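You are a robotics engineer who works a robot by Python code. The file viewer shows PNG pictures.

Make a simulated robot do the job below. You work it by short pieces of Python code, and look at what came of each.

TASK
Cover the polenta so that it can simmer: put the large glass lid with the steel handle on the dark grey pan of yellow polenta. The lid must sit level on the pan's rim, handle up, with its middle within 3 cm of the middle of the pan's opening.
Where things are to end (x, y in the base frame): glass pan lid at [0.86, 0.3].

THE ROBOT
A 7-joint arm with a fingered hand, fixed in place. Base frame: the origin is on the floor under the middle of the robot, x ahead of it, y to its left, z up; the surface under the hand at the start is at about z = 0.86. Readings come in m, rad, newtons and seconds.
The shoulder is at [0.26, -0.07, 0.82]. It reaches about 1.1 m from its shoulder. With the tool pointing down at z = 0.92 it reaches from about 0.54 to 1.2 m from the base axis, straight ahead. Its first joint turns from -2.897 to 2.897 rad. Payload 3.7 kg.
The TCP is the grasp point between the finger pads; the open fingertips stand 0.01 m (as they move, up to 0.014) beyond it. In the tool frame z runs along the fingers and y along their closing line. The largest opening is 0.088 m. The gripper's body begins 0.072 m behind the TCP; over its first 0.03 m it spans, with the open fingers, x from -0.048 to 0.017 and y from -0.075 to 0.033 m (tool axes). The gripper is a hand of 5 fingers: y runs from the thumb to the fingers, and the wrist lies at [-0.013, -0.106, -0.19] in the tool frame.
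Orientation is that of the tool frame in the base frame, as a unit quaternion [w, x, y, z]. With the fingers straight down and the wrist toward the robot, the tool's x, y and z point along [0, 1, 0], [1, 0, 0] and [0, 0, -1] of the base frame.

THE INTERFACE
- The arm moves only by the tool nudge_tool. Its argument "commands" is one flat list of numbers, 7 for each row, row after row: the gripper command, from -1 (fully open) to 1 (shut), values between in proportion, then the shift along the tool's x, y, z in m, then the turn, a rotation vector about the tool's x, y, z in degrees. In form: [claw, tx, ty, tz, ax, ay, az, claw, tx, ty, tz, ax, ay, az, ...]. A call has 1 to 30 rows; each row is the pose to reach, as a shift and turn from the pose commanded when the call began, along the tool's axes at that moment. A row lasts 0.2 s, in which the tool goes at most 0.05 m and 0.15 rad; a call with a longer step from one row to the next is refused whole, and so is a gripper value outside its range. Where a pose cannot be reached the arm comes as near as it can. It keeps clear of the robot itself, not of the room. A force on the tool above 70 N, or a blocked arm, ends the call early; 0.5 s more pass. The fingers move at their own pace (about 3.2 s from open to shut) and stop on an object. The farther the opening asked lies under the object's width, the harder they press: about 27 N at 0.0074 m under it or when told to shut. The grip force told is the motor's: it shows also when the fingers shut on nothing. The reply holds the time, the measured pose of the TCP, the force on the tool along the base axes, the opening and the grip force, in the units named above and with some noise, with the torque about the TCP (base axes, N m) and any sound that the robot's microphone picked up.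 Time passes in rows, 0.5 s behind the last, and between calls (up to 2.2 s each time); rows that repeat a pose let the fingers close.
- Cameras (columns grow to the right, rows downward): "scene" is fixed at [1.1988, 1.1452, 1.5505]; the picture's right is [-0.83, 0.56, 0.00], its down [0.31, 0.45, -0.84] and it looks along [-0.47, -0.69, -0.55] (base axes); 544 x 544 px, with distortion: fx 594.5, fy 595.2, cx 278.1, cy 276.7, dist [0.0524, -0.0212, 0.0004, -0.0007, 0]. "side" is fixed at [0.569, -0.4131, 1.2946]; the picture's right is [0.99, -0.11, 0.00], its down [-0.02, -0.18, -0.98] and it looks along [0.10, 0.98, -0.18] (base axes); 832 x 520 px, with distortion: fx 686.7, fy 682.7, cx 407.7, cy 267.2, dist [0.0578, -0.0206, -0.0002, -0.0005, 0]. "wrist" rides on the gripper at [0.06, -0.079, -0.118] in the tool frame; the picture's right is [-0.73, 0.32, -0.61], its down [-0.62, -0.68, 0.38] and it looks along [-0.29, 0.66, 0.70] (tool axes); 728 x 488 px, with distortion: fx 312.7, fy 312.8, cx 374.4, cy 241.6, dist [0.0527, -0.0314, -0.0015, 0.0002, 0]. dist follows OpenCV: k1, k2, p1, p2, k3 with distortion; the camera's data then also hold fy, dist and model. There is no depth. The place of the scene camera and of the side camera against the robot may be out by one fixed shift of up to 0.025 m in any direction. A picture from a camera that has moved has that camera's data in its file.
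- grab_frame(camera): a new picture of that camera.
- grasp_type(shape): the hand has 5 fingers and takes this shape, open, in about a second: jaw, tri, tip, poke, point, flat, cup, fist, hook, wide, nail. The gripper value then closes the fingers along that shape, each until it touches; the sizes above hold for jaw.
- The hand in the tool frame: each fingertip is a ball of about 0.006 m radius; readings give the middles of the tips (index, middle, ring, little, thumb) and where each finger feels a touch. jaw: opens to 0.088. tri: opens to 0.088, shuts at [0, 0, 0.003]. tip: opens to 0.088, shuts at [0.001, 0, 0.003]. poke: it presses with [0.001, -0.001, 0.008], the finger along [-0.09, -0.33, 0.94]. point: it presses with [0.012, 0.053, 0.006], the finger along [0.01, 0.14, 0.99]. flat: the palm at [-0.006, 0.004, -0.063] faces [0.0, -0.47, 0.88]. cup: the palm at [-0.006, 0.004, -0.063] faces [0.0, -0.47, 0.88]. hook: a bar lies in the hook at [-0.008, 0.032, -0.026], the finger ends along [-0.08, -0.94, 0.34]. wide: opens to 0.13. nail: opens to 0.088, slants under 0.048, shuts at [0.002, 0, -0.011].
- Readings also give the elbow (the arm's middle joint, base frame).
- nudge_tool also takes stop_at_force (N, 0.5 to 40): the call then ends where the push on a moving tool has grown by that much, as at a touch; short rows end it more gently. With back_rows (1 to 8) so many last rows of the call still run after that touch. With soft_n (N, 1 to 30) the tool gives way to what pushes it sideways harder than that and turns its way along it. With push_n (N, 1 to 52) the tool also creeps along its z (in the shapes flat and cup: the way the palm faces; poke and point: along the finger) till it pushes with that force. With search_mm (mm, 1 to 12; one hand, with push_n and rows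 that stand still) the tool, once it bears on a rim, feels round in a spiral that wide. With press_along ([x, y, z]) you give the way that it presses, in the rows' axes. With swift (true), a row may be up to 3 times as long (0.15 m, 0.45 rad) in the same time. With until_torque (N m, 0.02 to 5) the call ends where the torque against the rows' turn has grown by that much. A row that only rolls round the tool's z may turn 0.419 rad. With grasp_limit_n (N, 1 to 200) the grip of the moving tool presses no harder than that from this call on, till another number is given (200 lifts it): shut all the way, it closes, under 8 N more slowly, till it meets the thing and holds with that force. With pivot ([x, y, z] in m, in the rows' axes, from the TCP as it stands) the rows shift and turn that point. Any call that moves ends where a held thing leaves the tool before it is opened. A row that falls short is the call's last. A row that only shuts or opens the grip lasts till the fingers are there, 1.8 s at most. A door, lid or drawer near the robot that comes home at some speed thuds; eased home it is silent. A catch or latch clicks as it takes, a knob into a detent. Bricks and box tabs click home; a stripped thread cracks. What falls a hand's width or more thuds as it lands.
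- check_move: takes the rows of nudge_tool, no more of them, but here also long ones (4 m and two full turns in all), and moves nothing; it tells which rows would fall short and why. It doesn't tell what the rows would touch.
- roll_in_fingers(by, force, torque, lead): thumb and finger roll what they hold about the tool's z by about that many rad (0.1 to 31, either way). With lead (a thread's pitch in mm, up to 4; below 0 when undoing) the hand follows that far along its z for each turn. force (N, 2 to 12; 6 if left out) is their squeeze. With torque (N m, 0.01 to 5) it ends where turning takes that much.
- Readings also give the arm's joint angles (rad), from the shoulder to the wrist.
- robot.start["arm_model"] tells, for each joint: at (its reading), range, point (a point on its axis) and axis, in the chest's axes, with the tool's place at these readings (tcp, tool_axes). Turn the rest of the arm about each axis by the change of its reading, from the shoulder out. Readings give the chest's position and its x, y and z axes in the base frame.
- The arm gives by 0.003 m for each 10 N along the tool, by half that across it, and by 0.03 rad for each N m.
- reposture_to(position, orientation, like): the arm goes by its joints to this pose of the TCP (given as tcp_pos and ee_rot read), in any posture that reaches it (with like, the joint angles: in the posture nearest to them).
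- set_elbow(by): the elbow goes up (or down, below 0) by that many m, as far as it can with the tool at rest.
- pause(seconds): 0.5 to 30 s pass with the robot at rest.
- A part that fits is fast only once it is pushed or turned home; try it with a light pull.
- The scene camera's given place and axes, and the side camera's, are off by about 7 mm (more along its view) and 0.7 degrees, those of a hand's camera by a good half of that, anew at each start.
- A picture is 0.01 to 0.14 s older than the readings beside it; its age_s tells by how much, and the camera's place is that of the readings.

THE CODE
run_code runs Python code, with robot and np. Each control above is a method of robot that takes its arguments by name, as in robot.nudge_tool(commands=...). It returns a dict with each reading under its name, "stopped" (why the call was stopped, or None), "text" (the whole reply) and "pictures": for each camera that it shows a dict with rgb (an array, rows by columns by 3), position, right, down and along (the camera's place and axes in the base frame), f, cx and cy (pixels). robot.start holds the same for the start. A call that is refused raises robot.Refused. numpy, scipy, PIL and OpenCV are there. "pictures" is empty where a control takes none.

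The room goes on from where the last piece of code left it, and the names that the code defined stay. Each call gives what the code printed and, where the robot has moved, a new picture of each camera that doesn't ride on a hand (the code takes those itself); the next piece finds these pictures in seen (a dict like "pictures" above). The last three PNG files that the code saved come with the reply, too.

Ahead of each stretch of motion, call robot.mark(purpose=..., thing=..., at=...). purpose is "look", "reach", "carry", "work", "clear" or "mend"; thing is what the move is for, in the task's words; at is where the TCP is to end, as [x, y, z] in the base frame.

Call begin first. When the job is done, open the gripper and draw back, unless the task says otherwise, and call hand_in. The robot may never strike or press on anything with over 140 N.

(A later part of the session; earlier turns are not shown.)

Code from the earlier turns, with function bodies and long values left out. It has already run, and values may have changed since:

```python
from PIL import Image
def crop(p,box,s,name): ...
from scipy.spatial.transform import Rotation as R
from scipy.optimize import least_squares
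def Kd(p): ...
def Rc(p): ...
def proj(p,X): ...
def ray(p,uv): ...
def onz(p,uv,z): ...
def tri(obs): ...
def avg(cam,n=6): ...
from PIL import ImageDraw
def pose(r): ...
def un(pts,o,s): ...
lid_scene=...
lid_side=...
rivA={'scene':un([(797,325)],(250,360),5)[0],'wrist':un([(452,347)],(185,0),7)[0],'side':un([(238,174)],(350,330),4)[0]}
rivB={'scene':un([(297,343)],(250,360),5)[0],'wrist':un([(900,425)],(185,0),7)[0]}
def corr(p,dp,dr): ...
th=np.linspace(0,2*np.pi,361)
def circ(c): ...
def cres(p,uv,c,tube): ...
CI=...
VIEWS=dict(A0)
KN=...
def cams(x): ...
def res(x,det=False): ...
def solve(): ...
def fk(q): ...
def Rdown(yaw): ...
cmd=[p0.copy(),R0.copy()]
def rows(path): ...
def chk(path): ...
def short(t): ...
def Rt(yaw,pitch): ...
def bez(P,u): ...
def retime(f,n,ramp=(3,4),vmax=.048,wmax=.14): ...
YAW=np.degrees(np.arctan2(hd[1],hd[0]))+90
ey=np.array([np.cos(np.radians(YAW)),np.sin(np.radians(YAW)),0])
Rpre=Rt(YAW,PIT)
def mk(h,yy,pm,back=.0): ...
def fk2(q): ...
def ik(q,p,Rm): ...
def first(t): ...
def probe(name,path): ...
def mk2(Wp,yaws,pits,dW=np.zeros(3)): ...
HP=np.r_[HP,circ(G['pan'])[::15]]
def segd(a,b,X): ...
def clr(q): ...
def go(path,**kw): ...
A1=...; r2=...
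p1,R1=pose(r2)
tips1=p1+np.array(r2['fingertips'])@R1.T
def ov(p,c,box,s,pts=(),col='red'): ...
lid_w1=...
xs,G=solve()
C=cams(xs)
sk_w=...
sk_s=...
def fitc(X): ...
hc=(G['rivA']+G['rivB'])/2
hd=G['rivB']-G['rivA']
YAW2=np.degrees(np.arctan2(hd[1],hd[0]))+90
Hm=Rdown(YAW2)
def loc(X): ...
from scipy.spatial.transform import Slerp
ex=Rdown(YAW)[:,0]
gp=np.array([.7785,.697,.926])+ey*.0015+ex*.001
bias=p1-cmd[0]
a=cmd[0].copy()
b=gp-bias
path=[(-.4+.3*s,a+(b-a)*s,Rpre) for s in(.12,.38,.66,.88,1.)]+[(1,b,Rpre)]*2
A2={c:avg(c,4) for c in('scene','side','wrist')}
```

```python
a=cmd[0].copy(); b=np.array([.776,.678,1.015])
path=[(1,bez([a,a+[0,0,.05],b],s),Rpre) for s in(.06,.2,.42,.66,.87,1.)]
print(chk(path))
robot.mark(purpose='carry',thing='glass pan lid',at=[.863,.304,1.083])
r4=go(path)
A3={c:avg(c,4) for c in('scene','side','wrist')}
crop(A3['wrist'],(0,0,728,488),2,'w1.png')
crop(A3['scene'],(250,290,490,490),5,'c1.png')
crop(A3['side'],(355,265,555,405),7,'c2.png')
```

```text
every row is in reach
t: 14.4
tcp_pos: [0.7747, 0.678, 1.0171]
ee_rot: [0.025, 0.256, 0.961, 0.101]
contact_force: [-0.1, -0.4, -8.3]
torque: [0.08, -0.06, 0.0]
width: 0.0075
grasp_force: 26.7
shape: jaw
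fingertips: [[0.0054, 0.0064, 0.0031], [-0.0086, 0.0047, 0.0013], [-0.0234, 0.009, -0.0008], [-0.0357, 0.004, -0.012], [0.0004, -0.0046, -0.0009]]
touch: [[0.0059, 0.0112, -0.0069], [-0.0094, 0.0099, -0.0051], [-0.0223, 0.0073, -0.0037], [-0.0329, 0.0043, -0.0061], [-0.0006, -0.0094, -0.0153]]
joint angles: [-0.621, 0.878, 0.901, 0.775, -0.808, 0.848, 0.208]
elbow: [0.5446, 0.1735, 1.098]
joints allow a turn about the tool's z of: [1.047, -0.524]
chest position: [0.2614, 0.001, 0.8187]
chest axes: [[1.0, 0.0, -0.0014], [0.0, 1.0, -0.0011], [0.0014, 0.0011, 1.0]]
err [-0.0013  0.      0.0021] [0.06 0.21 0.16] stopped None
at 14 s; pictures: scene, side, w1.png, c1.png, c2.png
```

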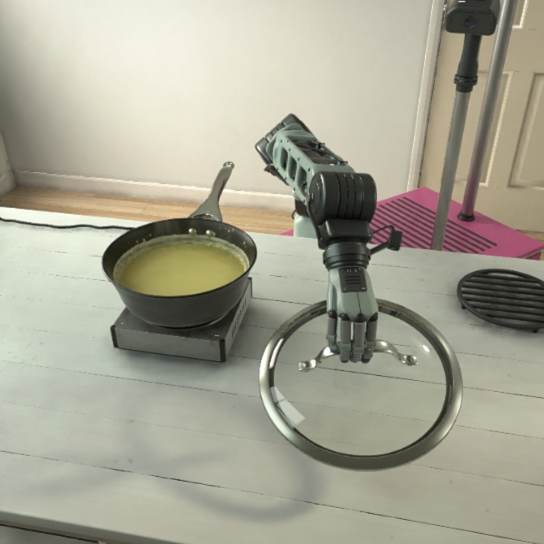

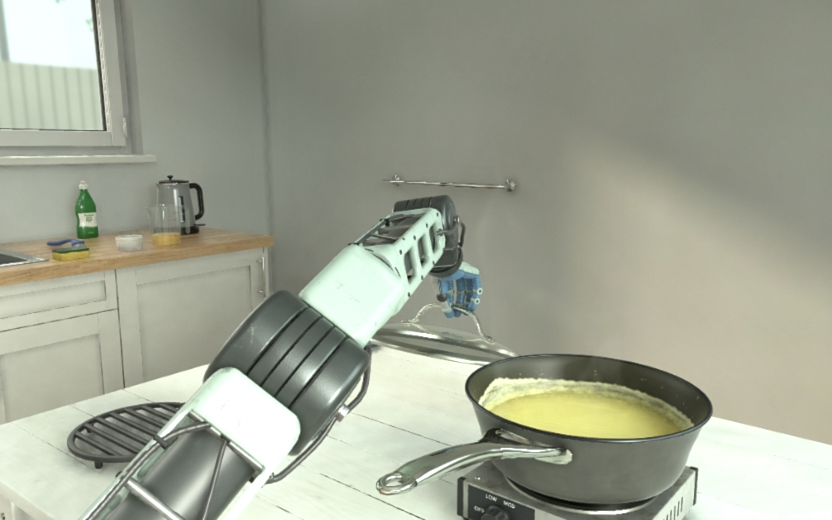

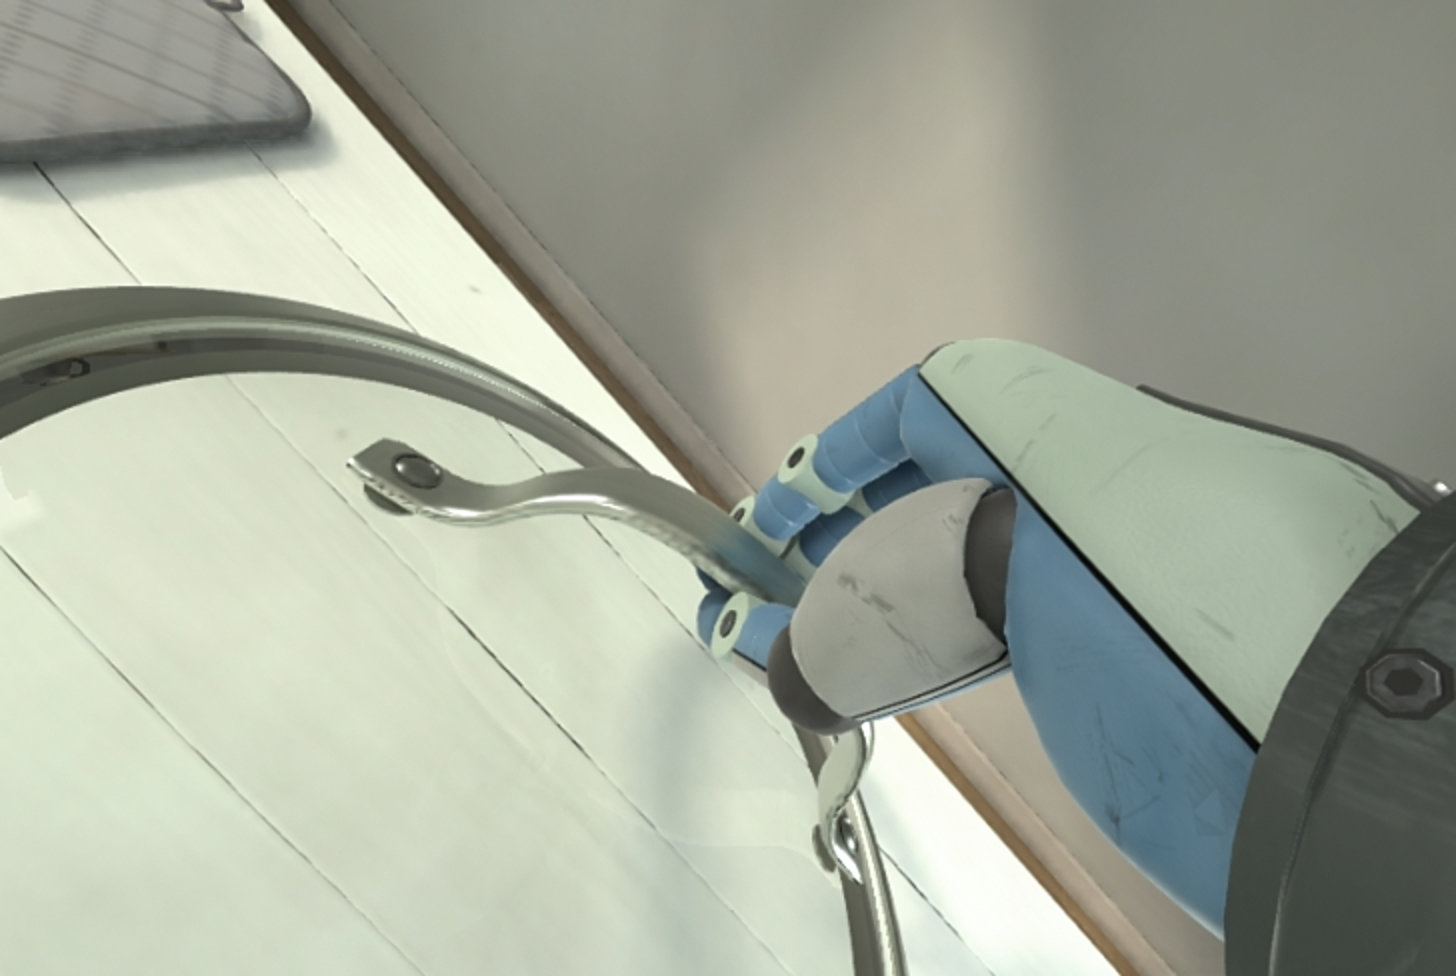

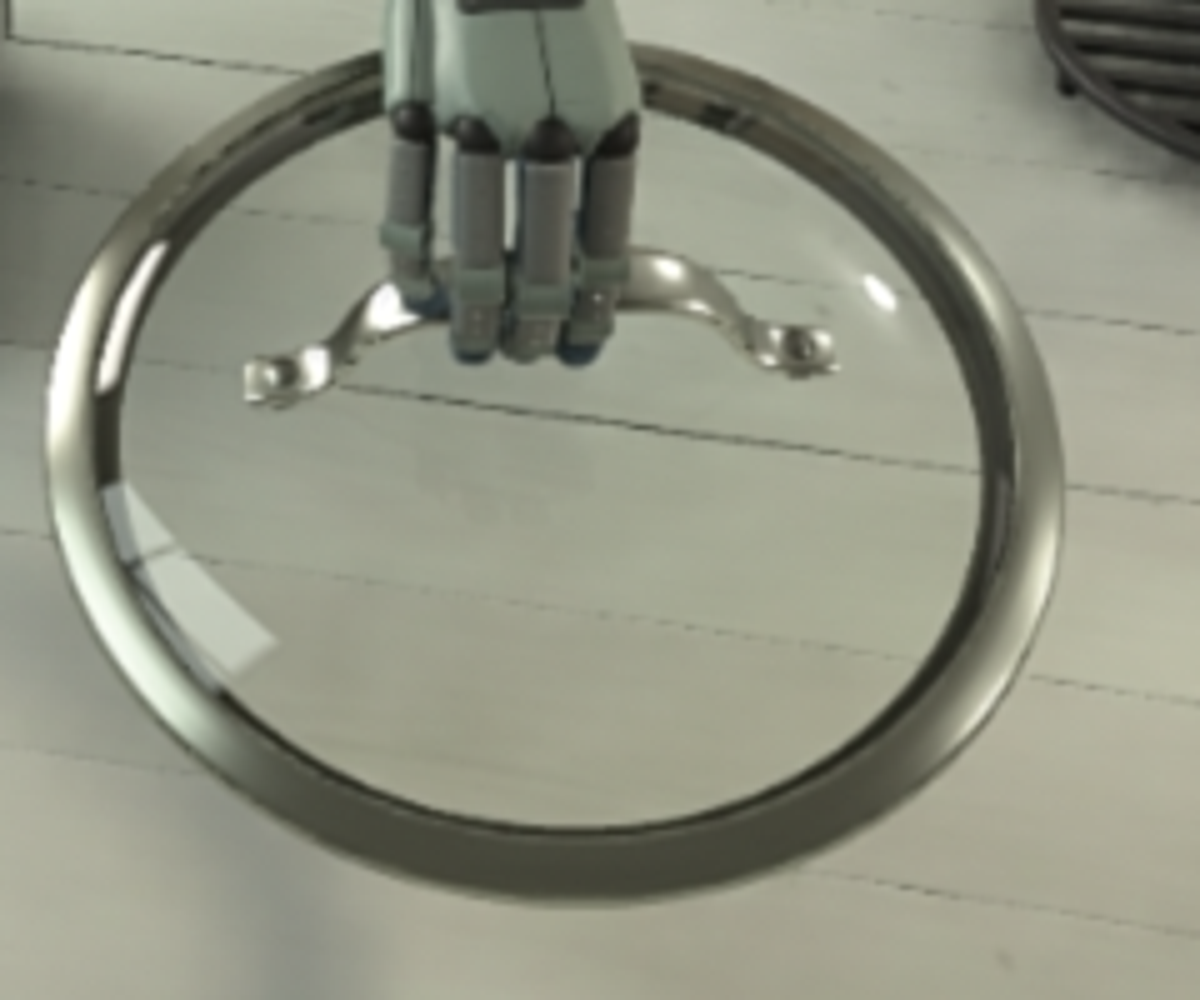

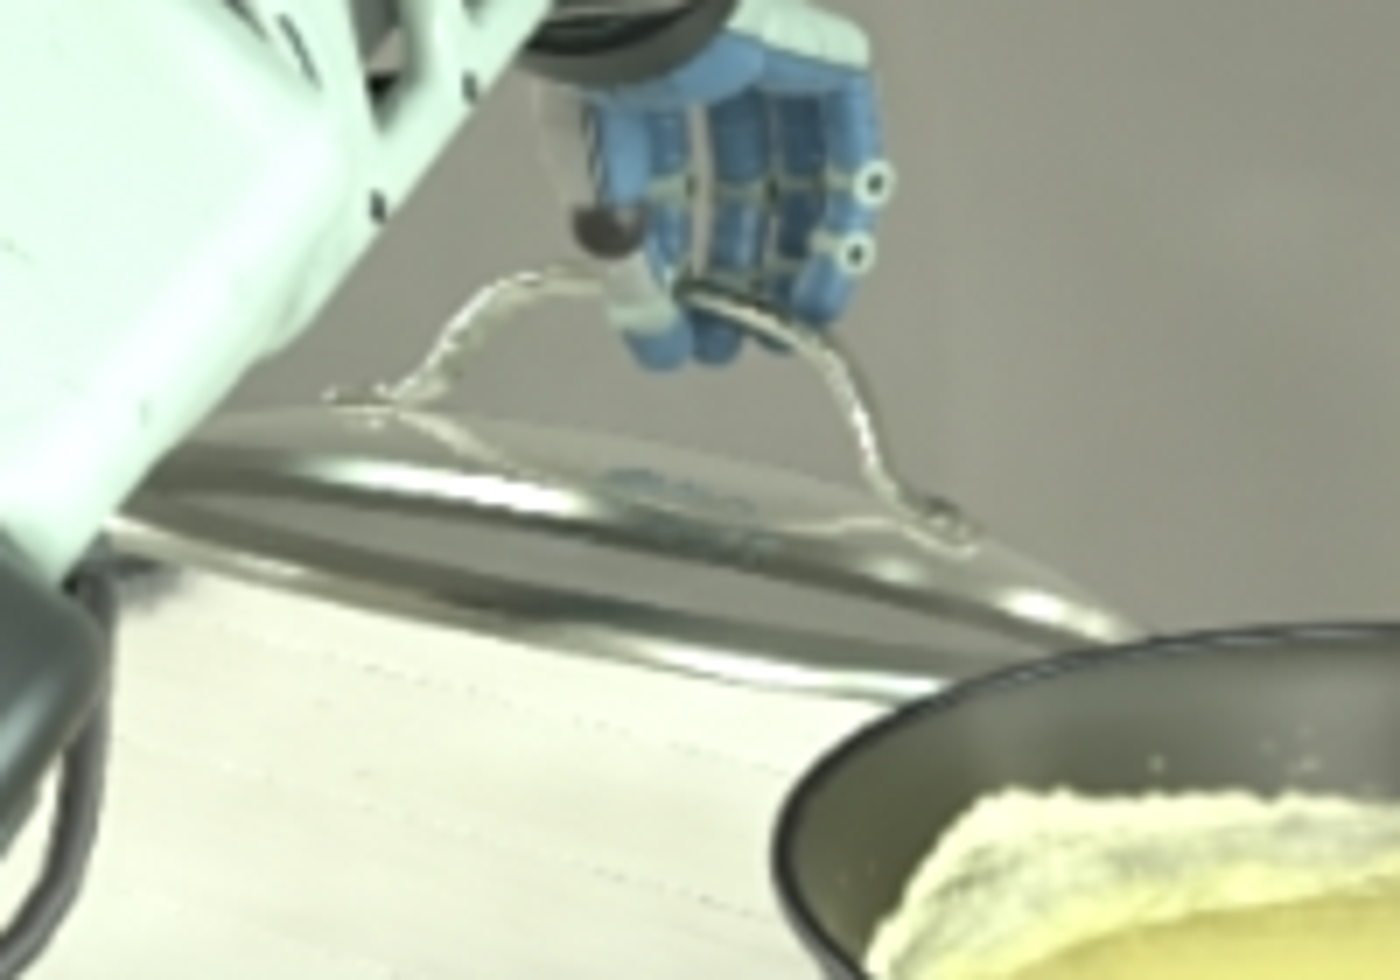

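```python
def camset(A):
    o={}
    for k,p in A.items():
        j={'sc':0,'si':1,'wr':2}[k[:2]]; q=corr(p,xs[3+6*j:6+6*j],xs[6+6*j:9+6*j])
        if j<2:q['position']=q['position']+xs[:3]
        o[k]=q
    return o
def cres3(p,uv,X,tube):
    D=X-p['position']; dist=np.linalg.norm(D,axis=1); D=D/dist[:,None]; cen=X[:-1].mean(0)-p['position']; cen/=np.linalg.norm(cen)
    out=[]
    for v in ray(p,uv):
        i=np.argmax(D[:-1]@v); t=D[i+1]-D[i-1 if i else -2]; n=np.cross(t,D[i]); n/=np.linalg.norm(n)
        if n@cen>0:n=-n
        out.append((v@n-tube/dist[i])*p['f'])
    return np.array(out)
def ring(r,h): return np.c_[r*np.cos(th),r*np.sin(th),np.full(len(th),h)]
def LR(x): return R.from_rotvec([x[3],x[4],0]).as_matrix()@R.from_euler('z',x[5]).as_matrix()
def lres(x,m,Cs,ob):
    T=lambda X:x[:3]+np.atleast_2d(X)@LR(x).T; r=[]
    for (kind,c),uv in ob.items():
        if kind=='out': r.append(cres3(Cs[c],uv,T(ring(m[0],0)),m[5]))
        elif kind=='sk': r.append(cres3(Cs[c],uv,T(ring(m[1],m[2])),0))
        else: r.append(proj(Cs[c],T([m[3]*(1 if kind=='B' else -1),0,m[4]]))[0]-uv)
    return np.concatenate(r)
ob1={('out','scene'):lid_scene,('out','wrist'):lid_w1,('out','side'):lid_side,('sk','scene'):sk_s,('sk','wrist'):sk_w[[0,1,2,6,7,8,9,10]],('A','scene'):rivA['scene'],('B','scene'):rivB['scene'],('A','wrist'):rivA['wrist1'],('A','side'):rivA['side']}
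ob3={('out','scene'):un([(45,440),(60,340),(110,240),(190,150),(290,83),(370,52),(650,44),(770,85),(890,168),(990,285),(1050,410),(1065,520),(1045,630),(980,745),(880,830),(750,888),(600,910),(450,892),(310,838),(190,750),(100,640),(58,540)],(250,290),5),
 ('sk','scene'):un([(120,420),(160,270),(260,175),(370,127),(660,112),(780,165),(890,260),(960,370),(981,480)],(250,290),5),
 ('out','wrist'):un([(10,298),(130,286),(260,296),(400,326),(520,381),(620,447),(700,500),(873,815),(905,950)],(0,0),2),
 ('sk','wrist'):un([(10,433),(130,388),(260,372),(400,385),(500,420),(570,458),(850,950)],(0,0),2),
 ('A','scene'):un([(798,343)],(250,290),5)[0],('B','scene'):un([(279,373)],(250,290),5)[0],
 ('A','wrist'):un([(419,469)],(0,0),2)[0],('B','wrist'):un([(848,836)],(0,0),2)[0],
 ('A','side'):un([(375,392)],(355,265),7)[0],('B','side'):un([(938,508)],(355,265),7)[0]}
C1=camset(A1); C3=camset(A3)
x0=np.r_[.778,.697,.865,0,0,-.52, .76,.66,.96,-.3,.2,-.52, .143,.123,-.005,.074,.031,.001]
s=least_squares(lambda x:np.r_[lres(x[:6],x[12:],C1,ob1),lres(x[6:12],x[12:],C3,ob3),x[3:5]/.003],x0,x_scale=.01,loss='soft_l1')
print(s.x.round(4),np.sqrt((s.fun**2).mean())); LM=s.x[12:]; x3=s.x[6:12]; x1=s.x[:6]
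p4,R4=pose(r4); cT=R4.T@(x3[:3]-p4); nT=R4.T@LR(x3)[:,2]; print('centre in tool',cT,'normal',nT,'tilt',np.degrees(x3[3:5]),Rdown(YAW).T@np.degrees([x3[3],x3[4],0]))
```

```text
[ 0.7772  0.6965  0.8639 -0.0003  0.0018 -0.5594  0.7618  0.6626  0.9616 -0.1739  0.2002 -0.5793  0.1395  0.1242 -0.0064  0.0717  0.0312  0.0045] 1.1373073654768275
centre in tool [ 0.00332   -0.0307747  0.0502051] normal [-0.0827015   0.44191817 -0.89323501] tilt [-9.96408329 11.47092354] [14.36191523  4.95988242  0.        ]
at 14 s; pictures: none, as the robot has not moved
```

```python
PAN=G['pan'].copy()
def level(Rm,nT):
    n=Rm@nT; ax=np.cross(n,[0,0,1.]); return R.from_rotvec(ax/np.linalg.norm(ax)*np.arccos(n[2])).as_matrix()@Rm
def carry(dyaw,n=15):
    Ra=cmd[1].copy(); Rb=R.from_euler('z',dyaw,degrees=True).as_matrix()@level(Ra,nT)
    ca=cmd[0]+Ra@cT; cb=np.array([PAN[0],PAN[1],1.065]); sl=Slerp([0,1],R.from_matrix([Ra,Rb]))
    def f(u):
        Rm=sl(min(1,u/.75)).as_matrix(); c=bez([ca,ca+[0,-.03,.15],cb+[-.03,.15,.06],cb],u); return (1,c-Rm@cT,Rm)
    return retime(f,n,(4,4))
PR=circ(PAN)[::5]
for dy in(0,-15,-30):
    path,sp=carry(dy); q=np.array(r4['joint angles']); c=[]; dl=[]; ext=[]
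    for g,p,Rm in path:
        q=ik(q,p,Rm); c.append(clr(q)); ext.append(q[3])
        L=p+Rm@cT+ring(.145,-.004)[::5]@(Rm@R4.T@LR(x3)).T; dl.append(np.linalg.norm(L[:,None]-np.r_[PR,HP][None],axis=2).min())
    print(dy,round(sp,2),np.round(c,3),'\n lid',np.round(dl,3),min(ext).round(2),fk2(q)[0][3].round(3),q.round(2),chk(path))
ov(A3['side'],C3['side'],(355,265,555,405),7,x3[:3]+ring(.144,0)[::6]@LR(x3).T).save('c2.png')
```

```text
0 0.78 [0.143 0.143 0.142 0.138 0.137 0.142 0.155 0.173 0.192 0.208 0.213 0.21  0.207 0.205 0.204] 
 lid [0.102 0.092 0.079 0.064 0.057 0.06  0.067 0.071 0.074 0.073 0.068 0.06  0.052 0.046 0.045] 0.76 [ 0.513 -0.166  1.203] [ 0.52  0.6   1.49  1.48 -0.48  0.49 -0.22] every row is in reach
-15 0.78 [0.144 0.146 0.147 0.148 0.153 0.163 0.18  0.2   0.222 0.243 0.237 0.228 0.219 0.213 0.21 ] 
 lid [0.102 0.092 0.079 0.063 0.056 0.059 0.066 0.071 0.073 0.073 0.068 0.06  0.052 0.046 0.045] 0.76 [ 0.441 -0.108  1.251] [ 0.42  0.36  1.21  1.54 -0.5   0.37  0.09] every row is in reach
-30 0.78 [0.145 0.149 0.153 0.159 0.167 0.18  0.197 0.217 0.238 0.258 0.259 0.247 0.235 0.227 0.222] 
 lid [0.102 0.093 0.078 0.063 0.055 0.058 0.064 0.07  0.072 0.073 0.068 0.06  0.052 0.046 0.045] 0.76 [ 0.391 -0.047  1.269] [ 0.03  0.21  0.72  1.56 -0.71  0.38  0.55] every row is in reach
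at 14 s; pictures: scene, side, c2.png
```

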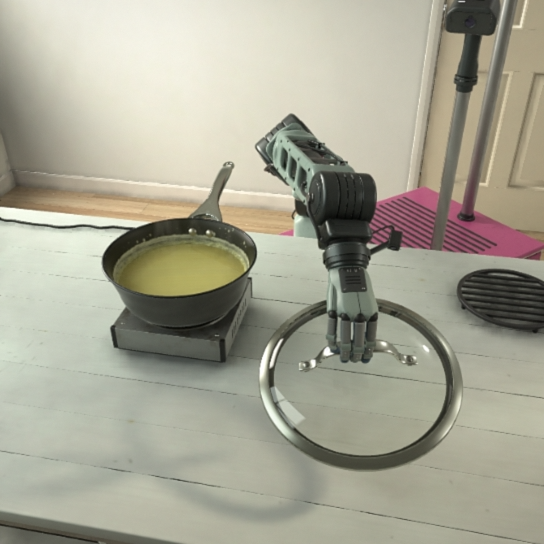

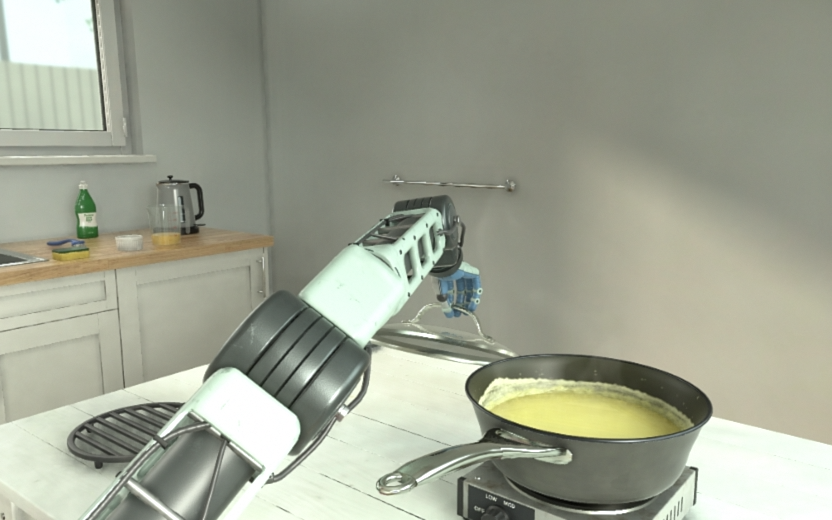

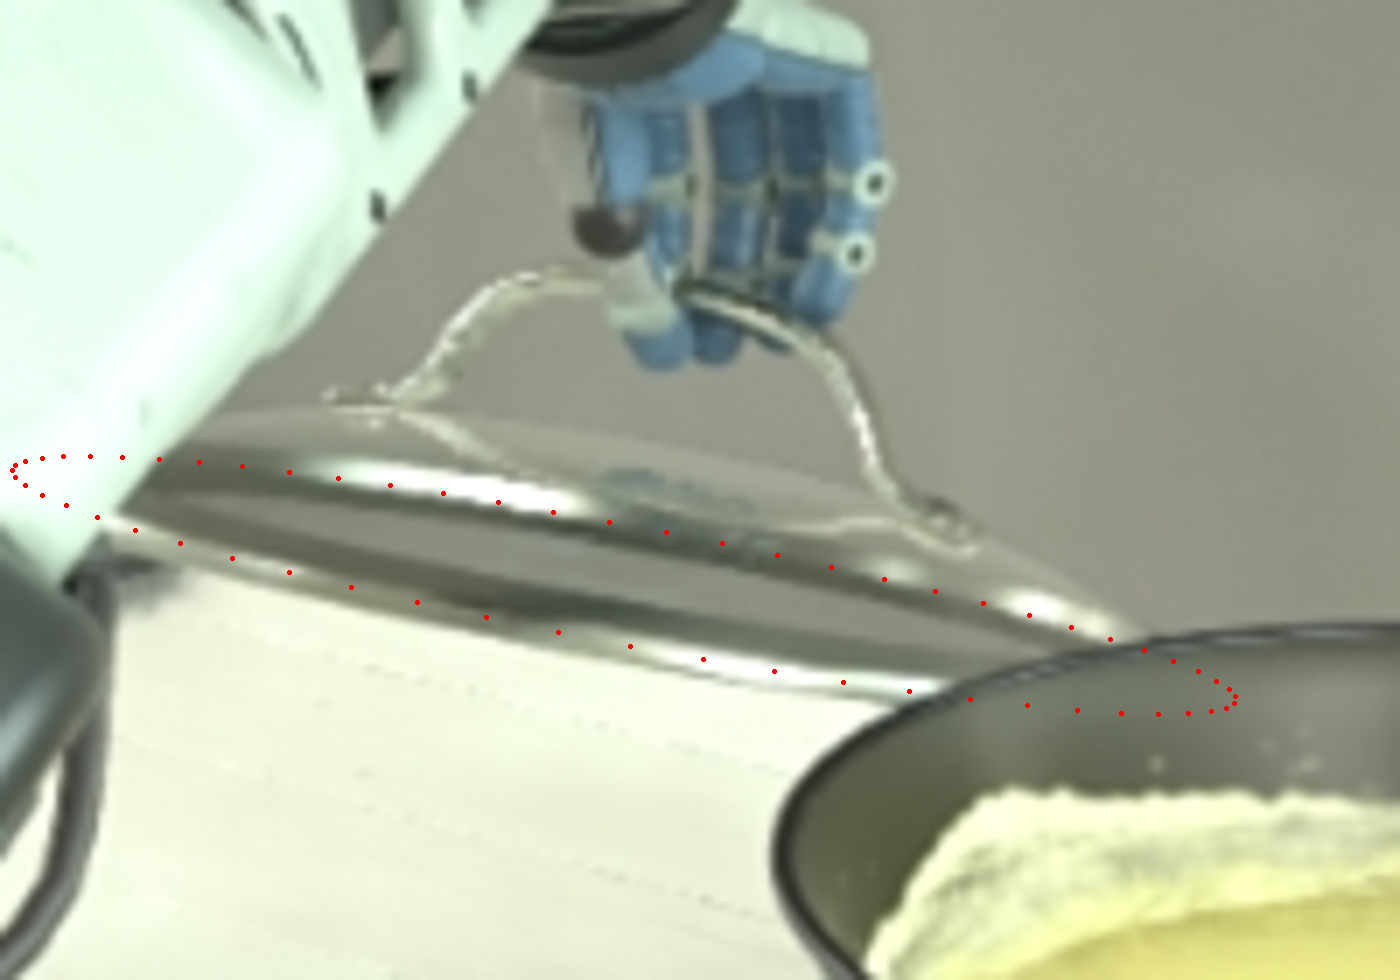

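```python
path,sp=carry(-25,16); print(chk(path))
robot.mark(purpose='carry',thing='glass pan lid',at=(path[-1][1]-[0,0,.045]).round(4).tolist())
r5=go(path)
A4={c:avg(c,4) for c in('scene','side','wrist')}; C4=camset(A4)
crop(A4['wrist'],(0,0,728,488),2,'w1.png')
crop(A4['scene'],(75,160,285,330),6,'c1.png')
crop(A4['side'],(440,270,750,470),5,'c2.png')
```

```text
every row is in reach
t: 18.7
tcp_pos: [0.8644, 0.3087, 1.1223]
ee_rot: [0.138, 0.445, 0.867, 0.18]
contact_force: [-0.2, 0.6, -7.7]
torque: [0.03, -0.05, 0.0]
width: 0.0063
grasp_force: 26.9
shape: jaw
fingertips: [[0.0056, 0.006, 0.0023], [-0.009, 0.0031, 0.0026], [-0.0234, 0.009, -0.0008], [-0.0357, 0.0024, -0.012], [0.001, -0.0052, -0.0003]]
touch: [[0.0057, 0.0099, -0.0069], [-0.01, 0.0081, -0.0054], [-0.0234, 0.0062, -0.0037], [-0.0343, 0.0032, -0.0061], [0.0012, -0.0094, -0.0154]]
joint angles: [0.175, 0.239, 0.878, 1.56, -0.579, 0.36, 0.351]
elbow: [0.4012, -0.0612, 1.2664]
joints allow a turn about the tool's z of: [2.618, -2.269]
chest position: [0.262, 0.0012, 0.8188]
chest axes: [[1.0, 0.0, -0.0013], [0.0, 1.0, -0.0002], [0.0013, 0.0002, 1.0]]
err [-0.0018  0.0003 -0.0014] [-0.1   0.52  0.15] stopped None
at 19 s; pictures: scene, side, w1.png, c1.png, c2.png
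```

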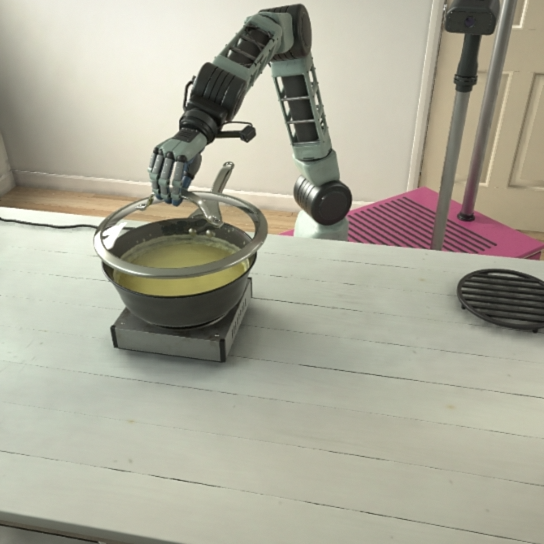

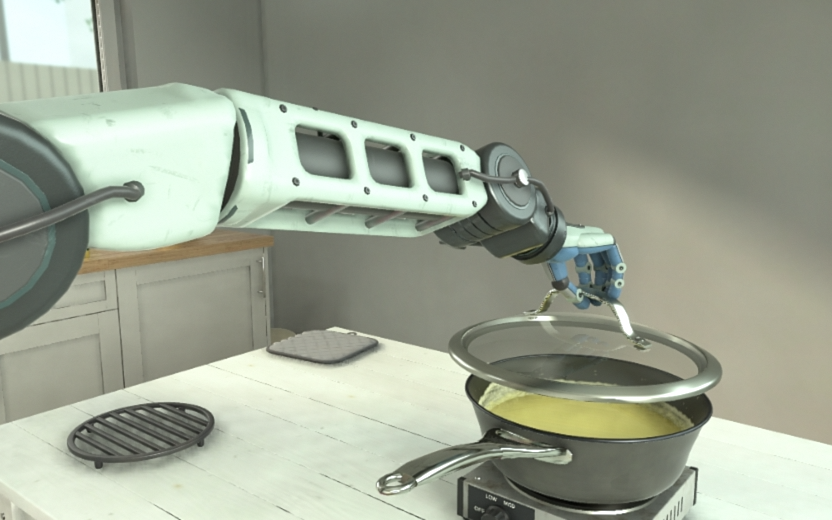

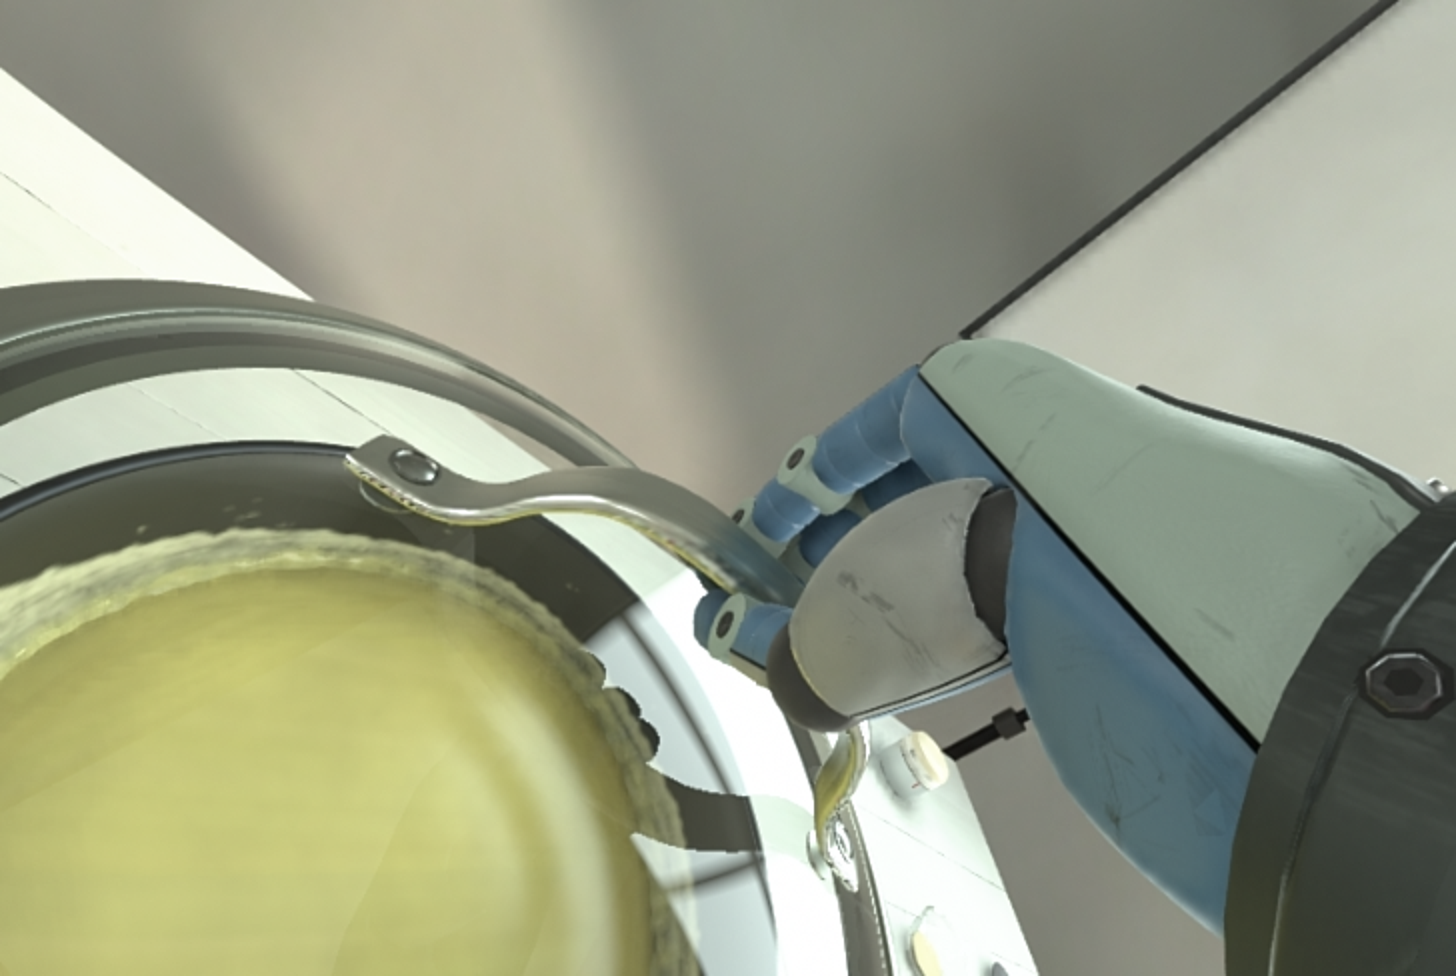

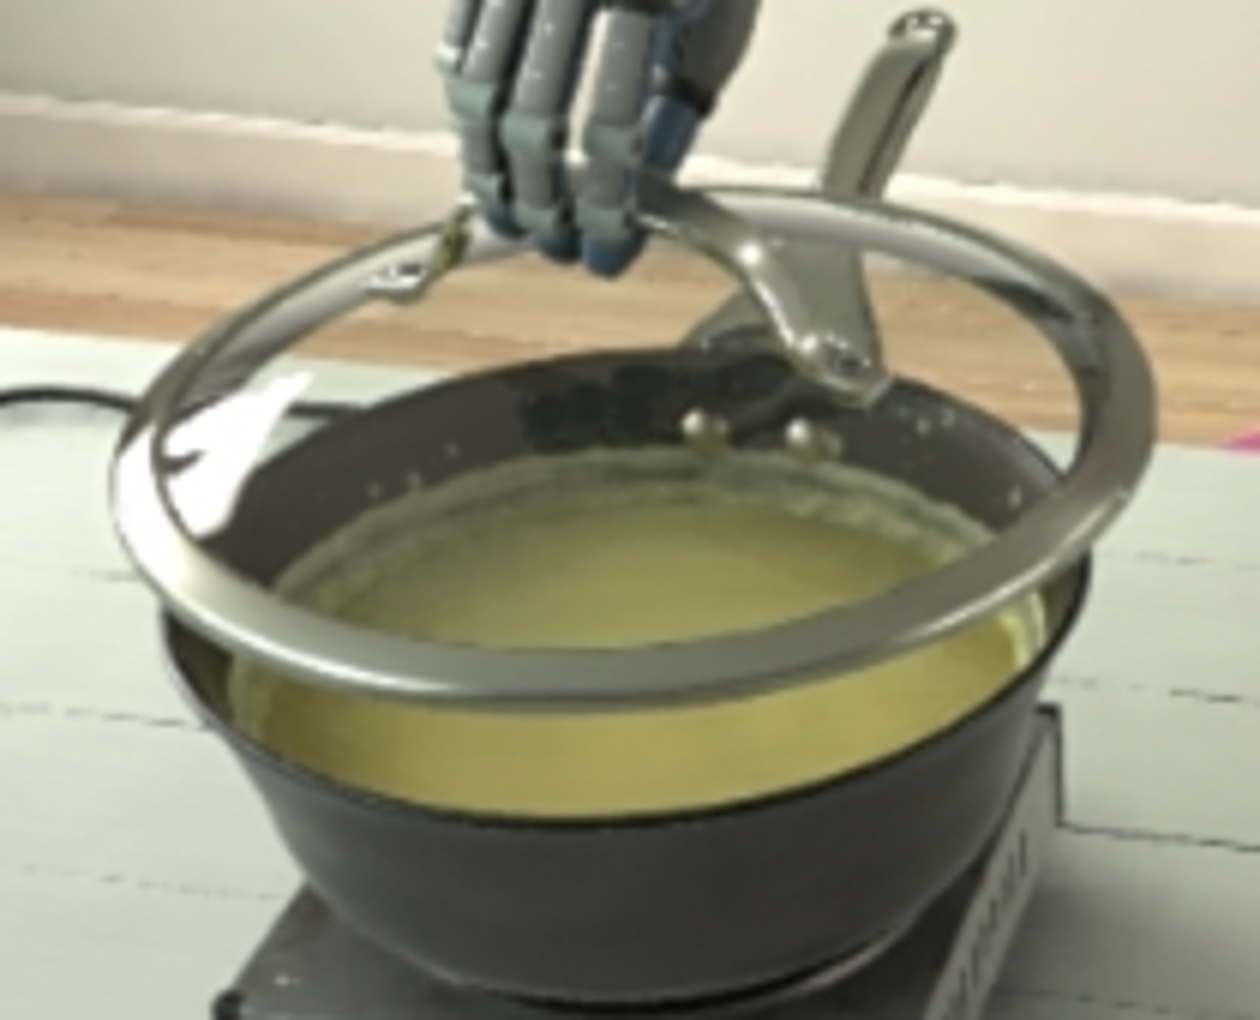

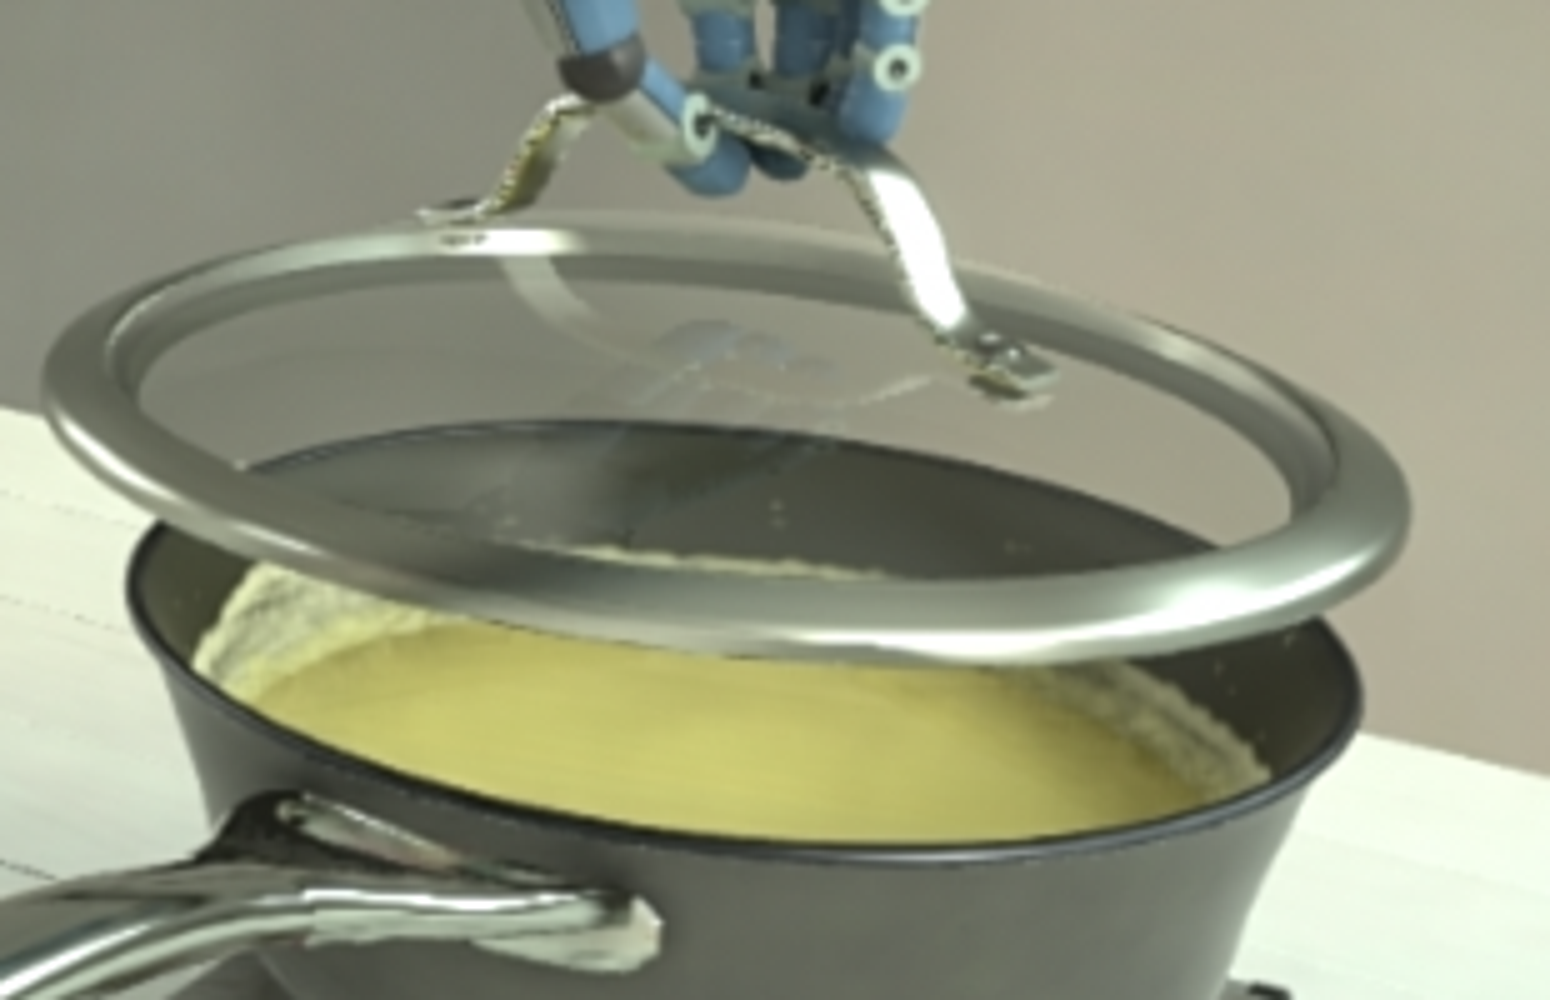

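```python
ob4={('out','scene'):un([(108,490),(135,405),(215,325),(320,265),(430,222),(720,185),(810,190),(940,215),(1060,263),(1135,330),(1160,410),(1135,500),(1040,592),(900,660),(740,700),(570,714),(400,700),(260,662),(145,580)],(75,160),6),
 ('out','side'):un([(40,390),(70,328),(160,275),(300,238),(1200,337),(1320,395),(1390,455),(1411,510),(1385,572),(1280,628),(1130,657),(950,665),(750,657),(550,630),(360,590),(200,540),(85,470)],(440,270),5),
 ('out','wrist'):un([(10,287),(120,279),(260,290),(400,326),(520,383),(620,455),(868,830),(893,950)],(0,0),2),
 ('sk','wrist'):un([(10,422),(130,381),(260,367),(400,385),(500,422),(570,462),(847,950)],(0,0),2),
 ('A','scene'):un([(840,362)],(75,160),6)[0],('B','scene'):un([(402,270)],(75,160),6)[0],
 ('A','wrist'):un([(415,464)],(0,0),2)[0],('B','wrist'):un([(841,843)],(0,0),2)[0],
 ('A','side'):un([(458,205)],(440,270),5)[0],('B','side'):un([(1005,352)],(440,270),5)[0]}
p5,R5=pose(r5)
for name,o in dict(all=ob4,fixed={k:v for k,v in ob4.items() if k[1]!='wrist'}).items():
    s=least_squares(lambda x:lres(x,LM,C4,o),[.862,.304,1.065,0,0,-1.0],x_scale=.01,loss='soft_l1')
    print(name,s.x[:3].round(4),np.degrees(s.x[3:]).round(2),np.sqrt((s.fun**2).mean()).round(2))
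    if name=='all':x4a=s.x
    else:x4f=s.x
pw4=un([(5,497),(100,462),(200,443),(290,441),(560,525),(620,578),(700,680),(752,800),(775,930)],(0,0),2)
s=least_squares(lambda c:cres(C4['wrist'],pw4,[c[0],c[1],PAN[2],PAN[3]],.002),PAN[:2],x_scale=.01); print('pan by wrist',s.x,s.fun.round(1),'pan',PAN,'pred',p5+R5@cT)
```

```text
all [0.8579 0.3056 1.0646] [  0.13   1.33 -58.49] 1.13
fixed [0.8569 0.3059 1.0641] [  0.03   1.28 -56.77] 0.96
pan by wrist [0.86466169 0.30528562] [ 0.1  0.1  0.1 -0.5  0.6 -0.7  0.2  0.7 -0.4] pan [0.86263458 0.30413791 1.01861057 0.12910359] pred [0.86036091 0.30430784 1.06362248]
at 19 s; pictures: none, as the robot has not moved
```

```python
c_now=np.array([.8573,.3057,1.0643]); c_goal=np.array([.8631,.3044])
cT2=cmd[1].T@(c_now-cmd[0]); Ra=cmd[1].copy()
zs=[1.060,1.055,1.050,1.045,1.040,1.035,1.031,1.028]+list(np.arange(1.026,1.005,-.002))
path=[]
for i,z in enumerate(zs):
    u=min(1,(i+1)/5); Rm=R.from_rotvec(np.radians([-.1,-1.3,0])*u).as_matrix()@Ra
    c=np.r_[c_now[:2]+(c_goal-c_now[:2])*u,z]; path.append((1,c-Rm@cT2,Rm))
robot.mark(purpose='carry',thing='glass pan lid',at=(path[-7][1]).round(4).tolist())
r6=go(path,stop_at_force=5)
A5={c:avg(c,4) for c in('scene','side','wrist')}; C5=camset(A5)
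crop(A5['wrist'],(0,0,728,488),2,'w1.png')
crop(A5['scene'],(75,160,285,330),6,'c1.png')
crop(A5['side'],(440,270,750,470),5,'c2.png')
p6,R6=pose(r6); print('lid centre by hand',p6+R6@R5.T@(c_now-p5))
```

```text
t: 22.4
tcp_pos: [0.8696, 0.3063, 1.0774]
ee_rot: [0.154, 0.441, 0.864, 0.19]
contact_force: [0.4, -0.5, -5.9]
torque: [-0.09, -0.28, -0.05]
width: 0.0068
grasp_force: 27.3
shape: jaw
fingertips: [[0.0054, 0.0046, 0.0023], [-0.0087, 0.0018, 0.0012], [-0.0228, 0.0076, -0.002], [-0.0357, 0.0008, -0.011], [0.001, -0.0052, -0.0003]]
touch: [[0.0061, 0.0091, -0.0078], [-0.0095, 0.0064, -0.0062], [-0.023, 0.0047, -0.0043], [-0.0344, 0.0018, -0.0057], [0.0009, -0.0106, -0.0174]]
joint angles: [0.044, 0.222, 0.691, 1.67, -0.726, 0.202, 0.51]
elbow: [0.398, -0.0511, 1.269]
joints allow a turn about the tool's z of: [2.967, -2.618]
chest position: [0.2619, 0.0012, 0.8188]
chest axes: [[1.0, 0.0, -0.0013], [0.0, 1.0, -0.0001], [0.0013, 0.0001, 1.0]]
stopped in row 16: the force on the tool changed by as much as was asked; the commanded pose now lies on the row's line, as far along as the tool got
err [0. 0. 0.] [0. 0. 0.] stopped stopped in row 16: the force on the tool changed by as much as was asked; the commanded pose now lies on the row's line, as far along as the tool got
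lid centre by hand [0.8647635  0.30347109 1.01915899]
at 22 s; pictures: scene, side, w1.png, c1.png, c2.png
```

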